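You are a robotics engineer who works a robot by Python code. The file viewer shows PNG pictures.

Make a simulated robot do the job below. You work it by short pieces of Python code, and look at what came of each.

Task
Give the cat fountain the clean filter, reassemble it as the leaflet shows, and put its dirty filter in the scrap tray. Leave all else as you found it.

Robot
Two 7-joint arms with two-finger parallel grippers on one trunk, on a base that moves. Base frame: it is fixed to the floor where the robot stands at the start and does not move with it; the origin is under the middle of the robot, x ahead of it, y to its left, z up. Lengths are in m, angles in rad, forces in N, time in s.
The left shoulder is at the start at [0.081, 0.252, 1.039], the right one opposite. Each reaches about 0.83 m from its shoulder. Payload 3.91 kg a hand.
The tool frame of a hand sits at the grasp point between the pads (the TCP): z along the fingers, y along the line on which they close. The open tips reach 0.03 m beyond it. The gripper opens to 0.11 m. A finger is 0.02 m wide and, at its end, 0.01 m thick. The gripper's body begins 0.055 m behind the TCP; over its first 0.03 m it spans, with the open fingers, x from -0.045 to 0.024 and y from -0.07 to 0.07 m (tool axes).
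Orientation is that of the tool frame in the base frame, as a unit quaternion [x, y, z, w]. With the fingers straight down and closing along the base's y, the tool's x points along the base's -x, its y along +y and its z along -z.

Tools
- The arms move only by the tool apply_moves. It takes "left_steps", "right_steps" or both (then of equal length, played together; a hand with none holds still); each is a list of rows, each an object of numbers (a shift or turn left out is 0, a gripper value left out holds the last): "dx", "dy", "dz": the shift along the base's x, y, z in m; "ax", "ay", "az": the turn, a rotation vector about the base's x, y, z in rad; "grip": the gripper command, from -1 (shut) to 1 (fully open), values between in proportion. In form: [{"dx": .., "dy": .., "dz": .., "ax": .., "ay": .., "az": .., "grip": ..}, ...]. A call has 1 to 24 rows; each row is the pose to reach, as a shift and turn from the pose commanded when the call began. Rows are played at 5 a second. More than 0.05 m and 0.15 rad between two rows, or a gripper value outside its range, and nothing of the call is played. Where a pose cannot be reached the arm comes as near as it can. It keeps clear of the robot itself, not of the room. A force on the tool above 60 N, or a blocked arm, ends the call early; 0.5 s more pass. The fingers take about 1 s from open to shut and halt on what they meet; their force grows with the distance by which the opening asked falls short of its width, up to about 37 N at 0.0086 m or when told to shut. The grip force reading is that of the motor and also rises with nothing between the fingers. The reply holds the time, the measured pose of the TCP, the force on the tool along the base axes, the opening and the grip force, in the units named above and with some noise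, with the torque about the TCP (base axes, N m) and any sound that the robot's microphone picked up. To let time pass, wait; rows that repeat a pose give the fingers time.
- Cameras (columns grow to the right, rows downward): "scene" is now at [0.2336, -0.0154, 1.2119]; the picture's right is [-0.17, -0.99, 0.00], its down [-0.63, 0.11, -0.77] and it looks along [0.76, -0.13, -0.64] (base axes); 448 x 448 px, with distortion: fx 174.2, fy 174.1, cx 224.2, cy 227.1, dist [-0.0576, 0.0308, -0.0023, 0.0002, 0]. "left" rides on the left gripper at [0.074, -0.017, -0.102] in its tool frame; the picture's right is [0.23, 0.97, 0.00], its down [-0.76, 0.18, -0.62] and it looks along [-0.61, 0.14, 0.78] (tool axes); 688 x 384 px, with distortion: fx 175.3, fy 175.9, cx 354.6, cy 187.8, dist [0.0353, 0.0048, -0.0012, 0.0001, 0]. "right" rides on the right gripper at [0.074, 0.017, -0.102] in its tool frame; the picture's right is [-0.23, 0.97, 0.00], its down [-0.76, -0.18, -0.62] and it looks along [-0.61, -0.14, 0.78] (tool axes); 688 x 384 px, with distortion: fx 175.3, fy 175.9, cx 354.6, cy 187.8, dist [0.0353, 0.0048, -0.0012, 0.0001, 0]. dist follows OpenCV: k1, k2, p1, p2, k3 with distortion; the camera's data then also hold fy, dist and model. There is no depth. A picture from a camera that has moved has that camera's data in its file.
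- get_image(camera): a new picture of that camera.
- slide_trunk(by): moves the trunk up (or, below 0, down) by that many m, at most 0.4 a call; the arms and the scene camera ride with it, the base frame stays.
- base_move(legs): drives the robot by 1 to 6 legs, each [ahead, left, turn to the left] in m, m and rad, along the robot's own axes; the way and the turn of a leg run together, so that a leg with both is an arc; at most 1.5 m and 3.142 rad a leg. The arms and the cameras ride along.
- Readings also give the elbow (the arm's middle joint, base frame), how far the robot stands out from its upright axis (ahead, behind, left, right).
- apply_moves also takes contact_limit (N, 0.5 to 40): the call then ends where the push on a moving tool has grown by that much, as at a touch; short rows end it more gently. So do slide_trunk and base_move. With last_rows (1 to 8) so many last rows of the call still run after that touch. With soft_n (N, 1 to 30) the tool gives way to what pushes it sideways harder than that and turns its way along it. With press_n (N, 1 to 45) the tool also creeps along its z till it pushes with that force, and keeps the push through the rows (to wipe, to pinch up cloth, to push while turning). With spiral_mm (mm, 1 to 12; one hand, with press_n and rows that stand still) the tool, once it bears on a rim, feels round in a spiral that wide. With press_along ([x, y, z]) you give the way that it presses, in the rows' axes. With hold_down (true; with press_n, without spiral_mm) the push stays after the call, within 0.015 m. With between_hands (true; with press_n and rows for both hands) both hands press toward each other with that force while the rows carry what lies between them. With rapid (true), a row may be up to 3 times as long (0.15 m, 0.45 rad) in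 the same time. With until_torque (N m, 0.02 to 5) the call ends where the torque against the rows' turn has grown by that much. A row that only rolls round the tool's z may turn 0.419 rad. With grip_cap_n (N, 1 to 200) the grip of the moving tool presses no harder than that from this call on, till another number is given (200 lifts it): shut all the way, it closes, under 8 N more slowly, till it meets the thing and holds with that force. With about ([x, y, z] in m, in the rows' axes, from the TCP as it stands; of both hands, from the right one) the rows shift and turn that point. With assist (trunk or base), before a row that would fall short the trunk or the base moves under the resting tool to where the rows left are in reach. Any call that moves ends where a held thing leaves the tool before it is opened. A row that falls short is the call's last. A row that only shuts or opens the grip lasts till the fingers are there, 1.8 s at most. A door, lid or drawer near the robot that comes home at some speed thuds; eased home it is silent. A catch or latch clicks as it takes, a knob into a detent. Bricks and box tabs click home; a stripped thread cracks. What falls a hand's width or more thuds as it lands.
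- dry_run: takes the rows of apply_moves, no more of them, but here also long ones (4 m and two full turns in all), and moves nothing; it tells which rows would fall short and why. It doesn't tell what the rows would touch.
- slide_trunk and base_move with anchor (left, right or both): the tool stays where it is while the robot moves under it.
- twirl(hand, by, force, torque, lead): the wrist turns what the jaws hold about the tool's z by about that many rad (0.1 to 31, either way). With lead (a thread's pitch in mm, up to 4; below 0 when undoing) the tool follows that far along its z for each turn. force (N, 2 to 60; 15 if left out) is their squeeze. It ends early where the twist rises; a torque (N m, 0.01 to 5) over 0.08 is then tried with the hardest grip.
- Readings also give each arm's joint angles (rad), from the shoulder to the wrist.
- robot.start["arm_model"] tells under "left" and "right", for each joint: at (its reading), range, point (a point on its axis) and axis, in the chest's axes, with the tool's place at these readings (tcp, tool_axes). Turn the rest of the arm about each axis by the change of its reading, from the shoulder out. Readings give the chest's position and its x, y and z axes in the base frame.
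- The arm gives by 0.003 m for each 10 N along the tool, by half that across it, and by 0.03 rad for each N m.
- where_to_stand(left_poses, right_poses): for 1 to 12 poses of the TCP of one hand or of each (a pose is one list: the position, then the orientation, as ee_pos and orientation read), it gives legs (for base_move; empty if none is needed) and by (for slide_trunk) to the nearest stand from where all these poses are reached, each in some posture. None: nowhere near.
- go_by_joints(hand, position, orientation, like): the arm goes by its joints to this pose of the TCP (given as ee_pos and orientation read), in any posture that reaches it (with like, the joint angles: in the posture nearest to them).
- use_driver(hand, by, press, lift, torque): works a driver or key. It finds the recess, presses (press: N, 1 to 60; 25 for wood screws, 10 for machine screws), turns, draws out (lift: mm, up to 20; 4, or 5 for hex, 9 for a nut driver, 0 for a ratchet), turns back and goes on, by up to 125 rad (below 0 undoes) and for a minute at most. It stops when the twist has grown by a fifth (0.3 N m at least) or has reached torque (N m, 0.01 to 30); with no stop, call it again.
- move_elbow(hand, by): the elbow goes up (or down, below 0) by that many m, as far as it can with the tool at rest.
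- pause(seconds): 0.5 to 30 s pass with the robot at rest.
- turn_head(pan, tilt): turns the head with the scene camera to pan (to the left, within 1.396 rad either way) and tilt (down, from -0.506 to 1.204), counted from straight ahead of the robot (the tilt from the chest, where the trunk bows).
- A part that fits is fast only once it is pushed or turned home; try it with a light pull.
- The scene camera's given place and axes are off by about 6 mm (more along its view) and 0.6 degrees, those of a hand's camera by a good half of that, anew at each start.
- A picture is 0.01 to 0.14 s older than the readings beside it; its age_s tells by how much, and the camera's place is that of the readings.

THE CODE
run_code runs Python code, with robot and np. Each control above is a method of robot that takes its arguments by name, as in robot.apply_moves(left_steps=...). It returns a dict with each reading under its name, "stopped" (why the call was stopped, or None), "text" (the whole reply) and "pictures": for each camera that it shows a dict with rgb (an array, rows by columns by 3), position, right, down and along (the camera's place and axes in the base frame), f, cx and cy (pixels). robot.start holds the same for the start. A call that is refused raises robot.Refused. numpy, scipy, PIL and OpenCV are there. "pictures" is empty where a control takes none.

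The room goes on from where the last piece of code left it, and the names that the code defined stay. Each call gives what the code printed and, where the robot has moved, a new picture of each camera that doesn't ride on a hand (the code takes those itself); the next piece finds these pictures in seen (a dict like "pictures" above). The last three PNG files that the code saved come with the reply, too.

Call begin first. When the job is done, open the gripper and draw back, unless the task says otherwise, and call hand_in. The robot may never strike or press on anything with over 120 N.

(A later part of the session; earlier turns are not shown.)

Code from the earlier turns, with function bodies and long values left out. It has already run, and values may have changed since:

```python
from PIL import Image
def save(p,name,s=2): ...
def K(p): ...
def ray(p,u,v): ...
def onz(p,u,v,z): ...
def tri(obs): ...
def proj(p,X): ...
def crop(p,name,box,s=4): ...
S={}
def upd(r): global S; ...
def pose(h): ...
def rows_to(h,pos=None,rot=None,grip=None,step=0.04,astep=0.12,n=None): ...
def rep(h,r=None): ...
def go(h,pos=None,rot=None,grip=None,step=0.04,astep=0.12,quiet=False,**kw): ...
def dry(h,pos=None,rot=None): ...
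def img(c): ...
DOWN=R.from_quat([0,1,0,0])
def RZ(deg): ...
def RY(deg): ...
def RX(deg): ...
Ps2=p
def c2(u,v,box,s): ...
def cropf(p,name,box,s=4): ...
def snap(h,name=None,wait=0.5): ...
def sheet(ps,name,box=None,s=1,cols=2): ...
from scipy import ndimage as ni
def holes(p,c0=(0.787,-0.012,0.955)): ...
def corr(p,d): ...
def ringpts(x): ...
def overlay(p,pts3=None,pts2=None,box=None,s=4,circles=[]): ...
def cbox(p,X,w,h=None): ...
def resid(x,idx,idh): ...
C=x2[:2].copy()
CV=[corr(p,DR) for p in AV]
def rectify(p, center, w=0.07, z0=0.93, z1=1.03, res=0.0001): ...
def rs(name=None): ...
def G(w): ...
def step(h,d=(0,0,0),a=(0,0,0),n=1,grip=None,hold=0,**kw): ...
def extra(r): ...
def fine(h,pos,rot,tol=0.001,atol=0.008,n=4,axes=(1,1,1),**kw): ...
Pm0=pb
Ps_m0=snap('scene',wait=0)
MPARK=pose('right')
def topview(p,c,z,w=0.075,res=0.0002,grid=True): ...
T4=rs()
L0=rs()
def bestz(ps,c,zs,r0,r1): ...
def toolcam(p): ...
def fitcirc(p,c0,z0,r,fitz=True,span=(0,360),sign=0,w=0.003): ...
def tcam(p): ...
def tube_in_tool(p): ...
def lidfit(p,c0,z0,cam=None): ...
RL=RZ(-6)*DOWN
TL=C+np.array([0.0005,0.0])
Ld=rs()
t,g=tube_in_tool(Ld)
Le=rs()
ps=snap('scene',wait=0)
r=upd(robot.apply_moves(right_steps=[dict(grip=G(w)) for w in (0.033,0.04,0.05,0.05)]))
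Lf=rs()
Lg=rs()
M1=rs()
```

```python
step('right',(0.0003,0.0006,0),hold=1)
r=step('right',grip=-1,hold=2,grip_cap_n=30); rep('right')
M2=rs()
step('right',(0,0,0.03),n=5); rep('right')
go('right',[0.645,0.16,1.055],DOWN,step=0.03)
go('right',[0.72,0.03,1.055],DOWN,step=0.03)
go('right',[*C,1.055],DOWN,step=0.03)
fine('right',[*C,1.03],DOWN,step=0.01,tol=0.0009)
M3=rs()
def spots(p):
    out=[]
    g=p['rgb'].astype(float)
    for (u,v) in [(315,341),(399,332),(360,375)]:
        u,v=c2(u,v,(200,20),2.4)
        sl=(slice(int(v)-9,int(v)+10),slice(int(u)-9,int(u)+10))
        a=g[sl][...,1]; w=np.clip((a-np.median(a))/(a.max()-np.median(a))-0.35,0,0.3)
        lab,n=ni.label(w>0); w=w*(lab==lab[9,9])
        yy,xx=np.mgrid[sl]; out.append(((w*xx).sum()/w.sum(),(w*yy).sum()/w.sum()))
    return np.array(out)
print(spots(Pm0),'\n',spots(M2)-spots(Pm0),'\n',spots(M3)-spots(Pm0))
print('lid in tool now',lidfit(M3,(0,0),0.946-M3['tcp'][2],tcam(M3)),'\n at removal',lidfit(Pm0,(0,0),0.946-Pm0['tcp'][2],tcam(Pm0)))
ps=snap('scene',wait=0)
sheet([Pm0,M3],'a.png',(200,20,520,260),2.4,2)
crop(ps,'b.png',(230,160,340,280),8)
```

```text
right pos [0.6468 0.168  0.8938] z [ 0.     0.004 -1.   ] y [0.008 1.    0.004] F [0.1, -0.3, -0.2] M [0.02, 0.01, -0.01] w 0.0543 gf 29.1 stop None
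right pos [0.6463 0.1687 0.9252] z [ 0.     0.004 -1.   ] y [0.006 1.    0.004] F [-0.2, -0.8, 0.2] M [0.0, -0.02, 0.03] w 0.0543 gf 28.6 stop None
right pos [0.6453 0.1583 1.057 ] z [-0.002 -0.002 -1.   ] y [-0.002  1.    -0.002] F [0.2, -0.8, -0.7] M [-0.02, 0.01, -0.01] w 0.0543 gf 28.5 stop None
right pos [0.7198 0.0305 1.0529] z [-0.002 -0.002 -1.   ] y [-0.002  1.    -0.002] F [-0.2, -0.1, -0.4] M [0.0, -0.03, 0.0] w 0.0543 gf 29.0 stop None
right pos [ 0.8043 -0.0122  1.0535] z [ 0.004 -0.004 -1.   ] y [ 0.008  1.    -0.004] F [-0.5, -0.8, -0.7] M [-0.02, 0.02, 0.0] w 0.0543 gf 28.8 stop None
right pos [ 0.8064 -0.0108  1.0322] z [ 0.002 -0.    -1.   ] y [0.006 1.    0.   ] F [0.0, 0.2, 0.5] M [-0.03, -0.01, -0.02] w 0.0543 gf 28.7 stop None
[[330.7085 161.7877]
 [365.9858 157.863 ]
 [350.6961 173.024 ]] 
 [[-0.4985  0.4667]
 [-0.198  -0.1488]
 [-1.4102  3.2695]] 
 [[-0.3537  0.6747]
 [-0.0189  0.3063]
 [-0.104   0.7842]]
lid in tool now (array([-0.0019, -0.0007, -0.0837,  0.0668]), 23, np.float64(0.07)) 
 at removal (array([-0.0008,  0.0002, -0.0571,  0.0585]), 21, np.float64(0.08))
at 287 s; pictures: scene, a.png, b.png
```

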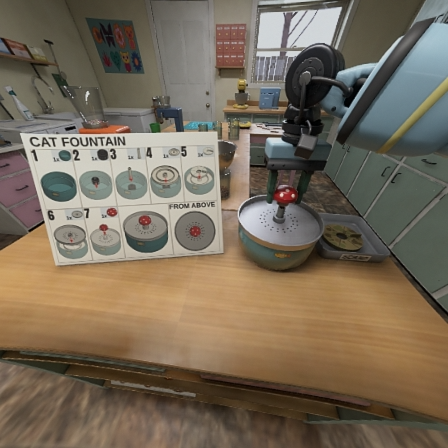

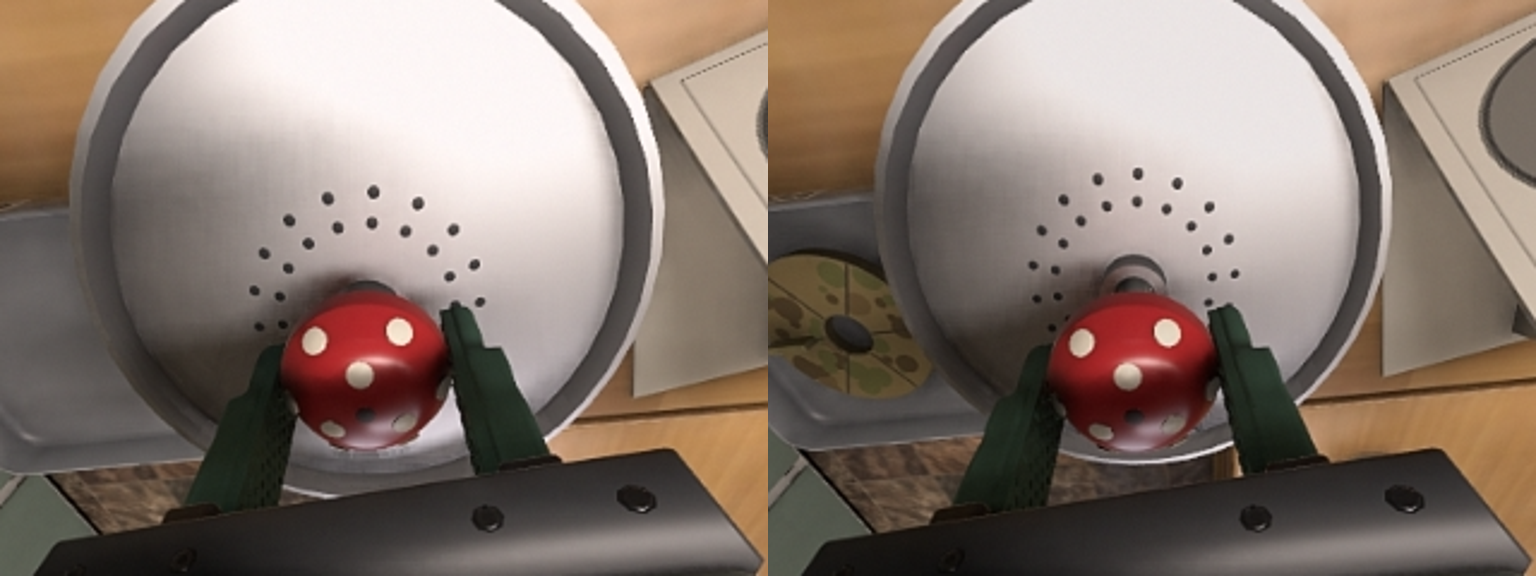

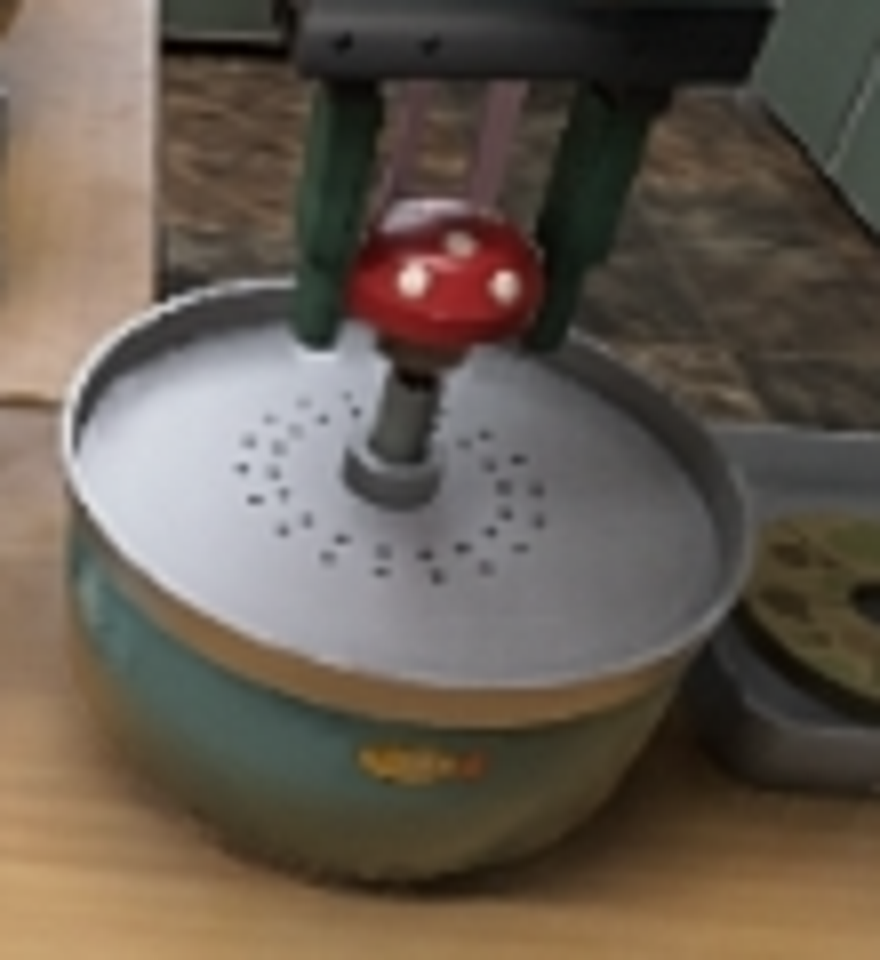

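```python
for nm,p in dict(T4=T4,Lf=Lf).items():
    t=tcam(p); l=lidfit(p,(0,0),-0.032,t)[0]; tb=fitcirc(t,l[:2],l[2]+0.038,0.0062,fitz=False,sign=1,w=0.002)[0]; print(nm,l,tb-l[:3])
step('right',(-0.0012,-0.0008,-0.005),n=3,hold=1); rep('right')
M4=rs(); l=lidfit(M4,(0,0),0.946-M4['tcp'][2],tcam(M4))[0]; print(l)
```

```text
T4 [-0.0001  0.0003 -0.0324  0.402 ] [0.0004 0.     0.038 ]
Lf [-0.0006  0.0002 -0.0321  0.1679] [ 0.0009 -0.      0.038 ]
right pos [ 0.8025 -0.0143  1.0234] z [ 0.002 -0.    -1.   ] y [0.006 1.    0.   ] F [0.3, 0.2, -0.9] M [0.0, -0.01, 0.03] w 0.0543 gf 28.9 stop None
[-0.0006  0.0013 -0.078   0.0686]
at 288 s; pictures: scene
```

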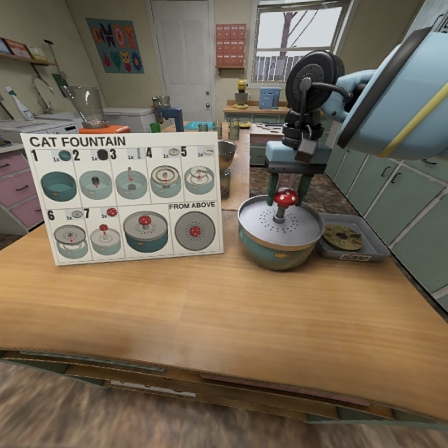

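```python
step('right',(0.0004,0.001,0),hold=1); rep('right')
M4=rs(); l=lidfit(M4,(0,0),0.946-M4['tcp'][2],tcam(M4))[0]; print(l)
e=np.clip(l[:2]-np.array([-0.001,0.0002]),-0.001,0.001)*0.6
r=step('right',(*e,-0.022),n=18,contact_limit=2.5); rep('right')
M5=rs(); l=lidfit(M5,(0,0),0.946-M5['tcp'][2],tcam(M5))[0]; print(l, S['right_mean force'])
print(spots(M5)-spots(Pm0))
ps=snap('scene',wait=0)
sheet([Ps_m0,ps],'b.png',(230,170,340,280),7,2)
```

```text
right pos [ 0.8041 -0.0124  1.0237] z [ 0.002 -0.    -1.   ] y [0.006 1.    0.   ] F [0.2, 0.2, -0.8] M [0.03, 0.0, 0.02] w 0.0543 gf 29.1 stop None
[-0.0006  0.     -0.0782  0.067 ]
right pos [ 0.8046 -0.0108  1.0037] z [ 0.002 -0.    -1.   ] y [0.006 1.    0.   ] F [0.9, -0.3, -0.8] M [0.02, 0.0, -0.01] w 0.0543 gf 28.8 stop None
[-0.001   0.0001 -0.0573  0.0671] [-0.09, 0.01, -0.14]
[[-0.3356  0.661 ]
 [-0.0163  0.3105]
 [-0.0738  0.6138]]
at 294 s; pictures: scene, b.png
```

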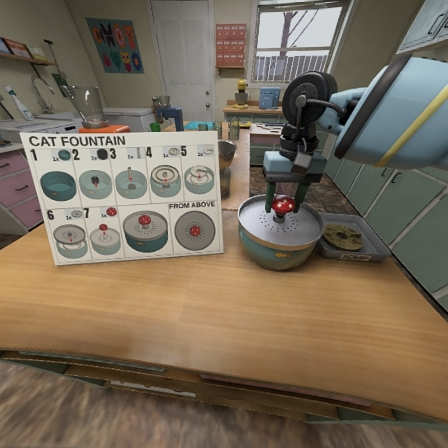

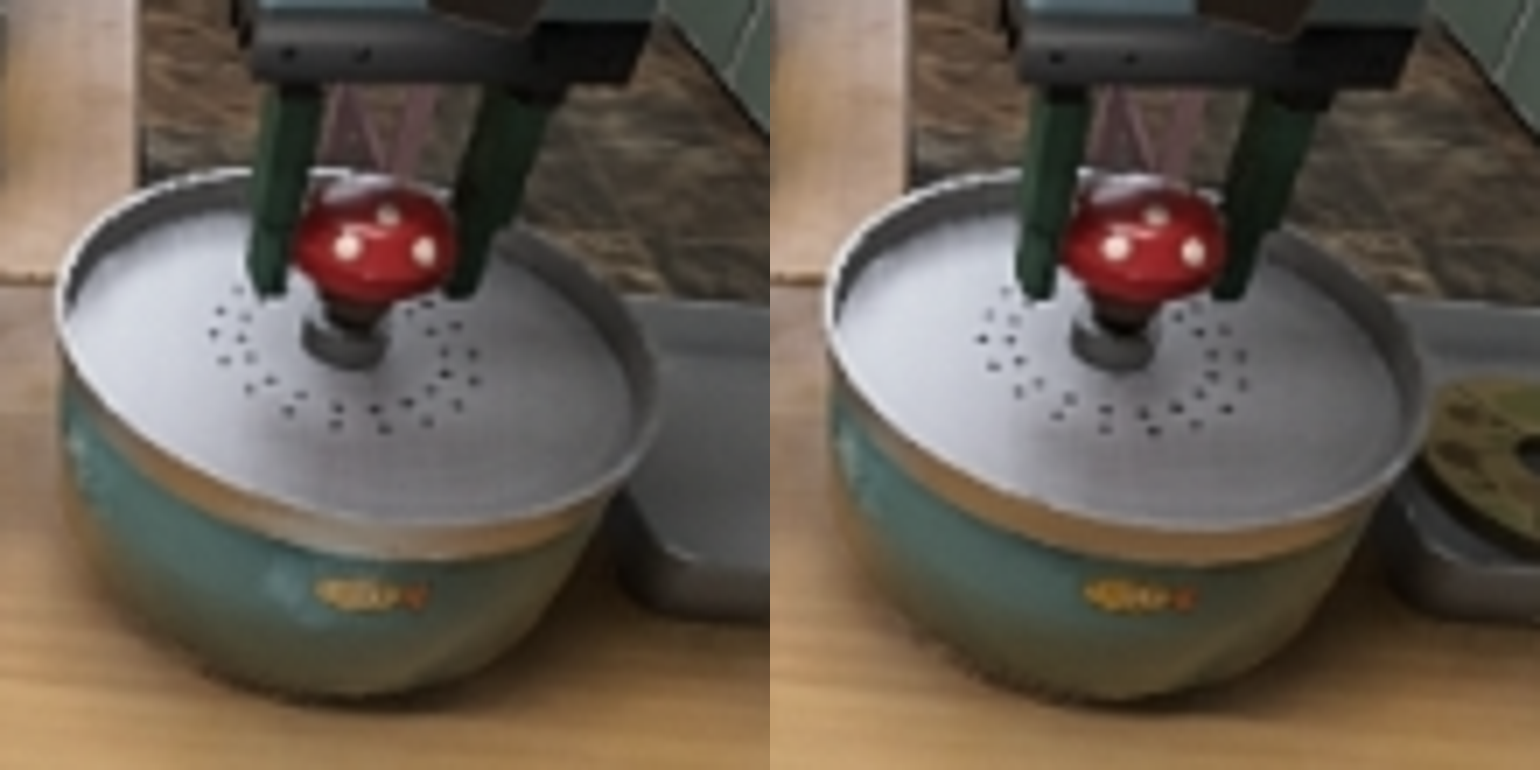

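```python
clicked=False
for i in range(10):
    r=step('right',(0,0,-0.0007),hold=2); print(S['right_ee_pos'],S['right_force'],S['right_moment'])
    if 'heard' in r['text']: clicked=True; break
    if S['right_force'][2]>14: break
M6=rs(); print(lidfit(M6,(0,0),0.946-M6['tcp'][2],tcam(M6))[0], S['right_mean force'])
print(spots(M6)-spots(Pm0))
```

```text
[0.8048, -0.0117, 1.0022] [0.2, -0.1, 1.2] [0.02, 0.01, -0.01]
   >> heard: snap
[0.8052, -0.012, 1.0022] [1.6, -1.7, 2.0] [0.07, -0.06, -0.01]
[-0.0014  0.0003 -0.0562  0.4168] [1.12, -0.95, 2.73]
[[-0.3453  0.6419]
 [-0.0139  0.2728]
 [-0.1055  0.6027]]
at 296 s; pictures: scene
```

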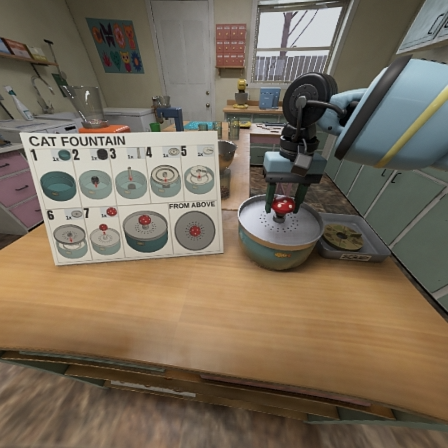

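```python
for i in range(3):
    r=step('right',(0,0,-0.0006),hold=2); print('push',S['right_ee_pos'],S['right_force'])
    if S['right_force'][2]>5: break
for i in range(12):
    r=step('right',(0,0,0.0005),hold=3); f=r.get('right_mean force',S['right_force']); print('pull',S['right_ee_pos'],f)
    if f[2]<-1.8 or 'heard' in r['text']: break
```

```text
push [0.8051, -0.012, 1.0022] [1.6, -0.5, 2.5]
push [0.8052, -0.012, 1.0022] [1.2, 0.1, 5.0]
push [0.8052, -0.012, 1.0022] [0.6, -1.0, 4.0]
pull [0.8052, -0.012, 1.0022] [1.05, -0.52, 4.14]
pull [0.805, -0.0121, 1.0022] [3.23, -0.42, 4.39]
pull [0.805, -0.0121, 1.0022] [3.27, -0.37, 4.41]
pull [0.8052, -0.012, 1.0021] [0.83, -0.33, 2.54]
pull [0.8053, -0.012, 1.0021] [0.78, 0.17, 0.51]
pull [0.8053, -0.012, 1.0021] [0.16, -0.39, 0.19]
pull [0.8054, -0.0121, 1.0016] [-0.29, 0.14, -2.38]
at 304 s; pictures: scene
```

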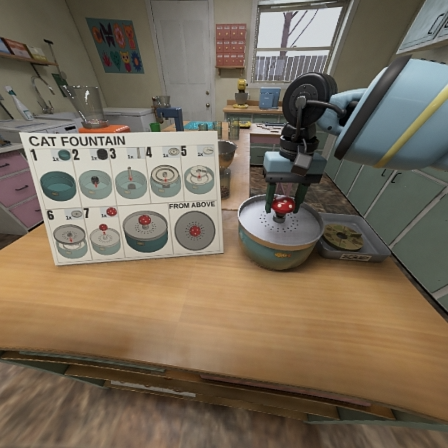

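```python
r=step('right',(0,0,-0.0008),hold=3); print(S['right_ee_pos'],r.get('right_mean force'))
r=upd(robot.apply_moves(right_steps=[dict(grip=G(w)) for w in (0.058,0.064,0.075,0.09,0.11,0.11)])); extra(r); rep('right')
step('right',(0,0,0.07),n=5)
E1=rs()
go('right',[0.74,-0.05,1.07],RY(-25)*DOWN)
go('right',[0.74,-0.06,1.045],RY(-35)*DOWN)
E2=rs()
Image.fromarray(np.hstack([rectify(p,C,0.04) for p in (CV[7],E2)])).save('a.png')
sheet([CV[0],E1,CV[7],E2],'b.png',(120,0,560,240),1.8,2)
print(lidfit(E1,C,0.946),lidfit(E2,C,0.946))
```

```text
[0.8054, -0.0121, 1.0016] [-0.32, -0.14, -1.19]
right pos [ 0.8054 -0.0121  1.0016] z [ 0.002  0.004 -1.   ] y [0.002 1.    0.004] F [-0.8, -0.5, -1.2] M [0.0, -0.03, 0.0] w 0.1099 gf 0.0 stop None
right pos [ 0.7415 -0.0509  1.0707] z [ 0.425  0.001 -0.905] y [0.005 1.    0.003] F [0.6, -1.1, -0.3] M [0.03, 0.05, 0.0] w 0.1099 gf 0.1 stop None
right pos [ 0.7383 -0.0589  1.0445] z [ 0.569  0.005 -0.822] y [-0.005  1.     0.003] F [0.1, -0.5, 0.1] M [0.0, 0.0, 0.03] w 0.1099 gf 0.0 stop None
(array([ 0.8044, -0.0119,  0.9465,  0.0645]), 22, np.float64(0.06)) (array([ 0.8055, -0.0107,  0.9467,  0.0605]), 31, np.float64(0.11))
at 311 s; pictures: scene, a.png, b.png
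```

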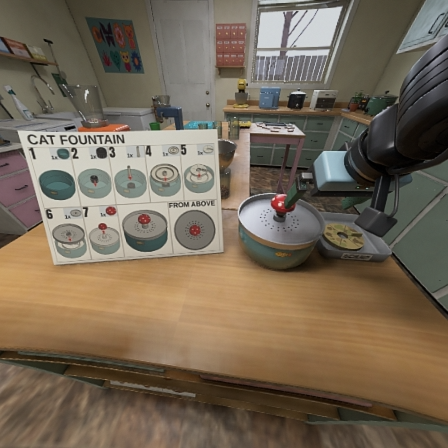

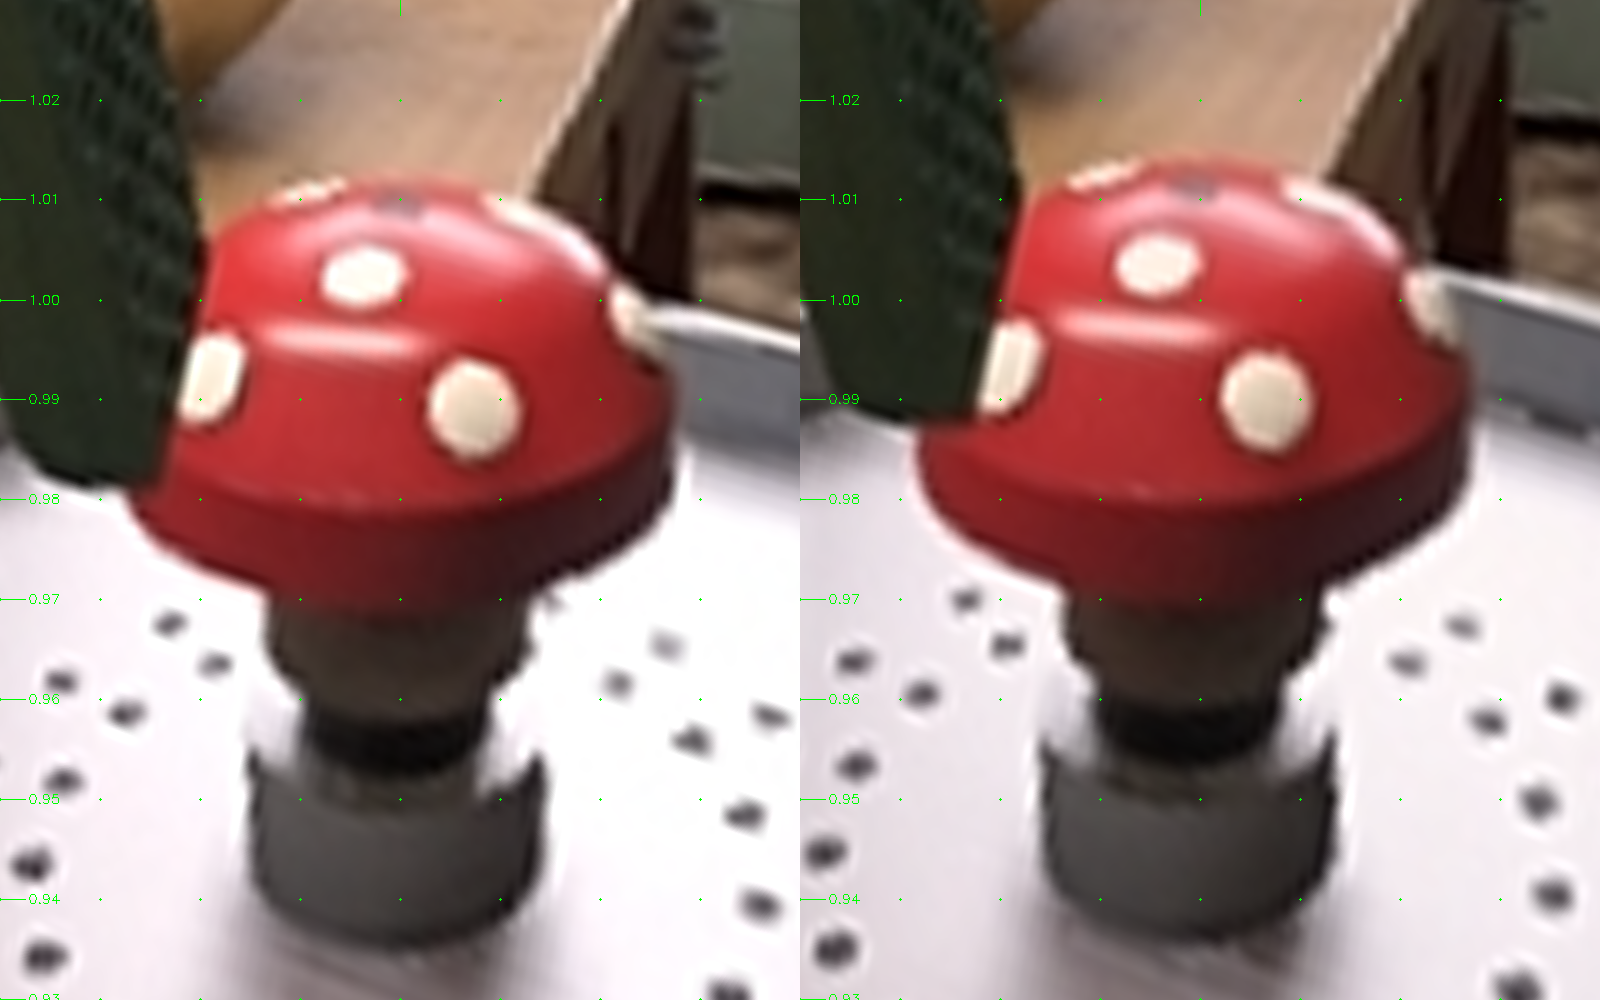

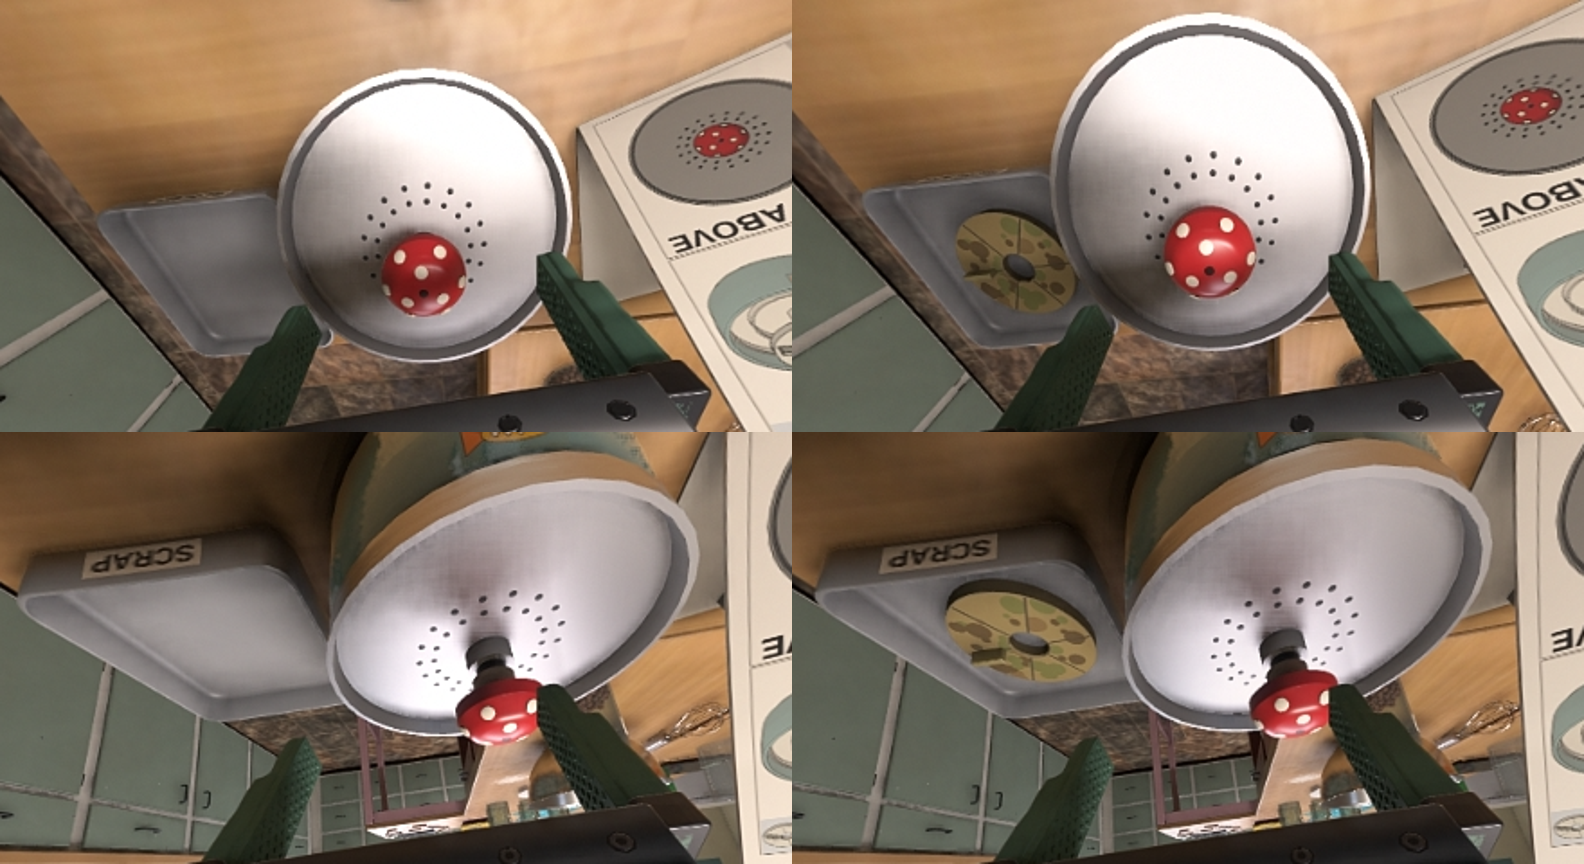

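```python
go('right',[0.70,-0.10,1.11],RY(-15)*DOWN)
go('right',[0.66,-0.16,1.13],DOWN)
ps=snap('scene',wait=1.0)
sheet([Ps2,ps],'a.png',(10,100,430,380),1.9,2)
```

```text
right pos [ 0.7    -0.0991  1.1114] z [ 0.266 -0.003 -0.964] y [-0.007  1.    -0.005] F [-0.6, 0.5, 0.6] M [0.04, 0.03, 0.0] w 0.1099 gf 0.0 stop None
right pos [ 0.6603 -0.1603  1.1286] z [-0.002  0.    -1.   ] y [ 0.004  1.    -0.   ] F [0.2, 0.2, 0.1] M [0.01, 0.01, -0.03] w 0.1099 gf 0.0 stop None
at 315 s; pictures: scene, a.png
```

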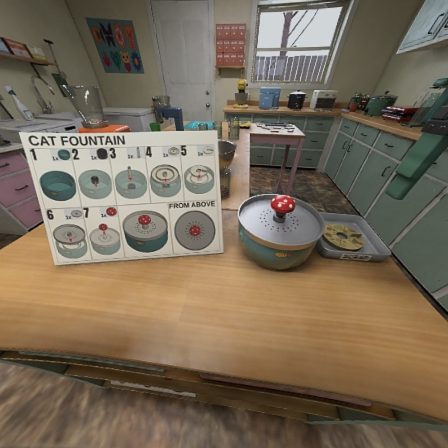

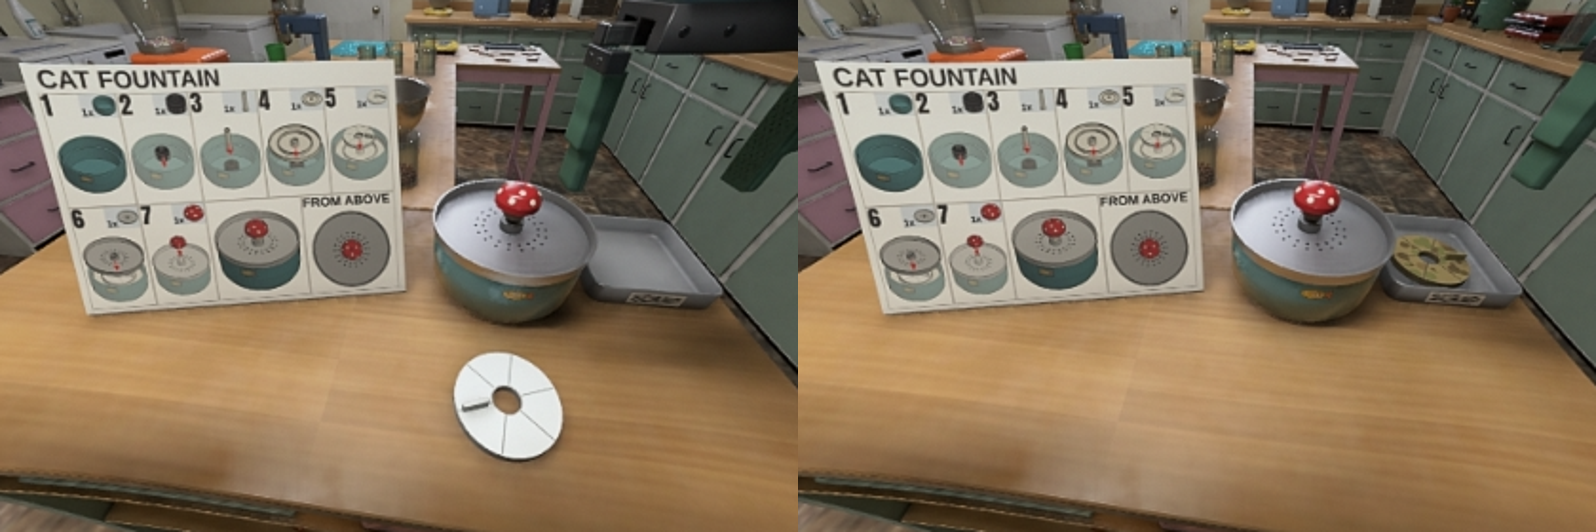

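Request:
hand_in()

```text
Handed in.
```

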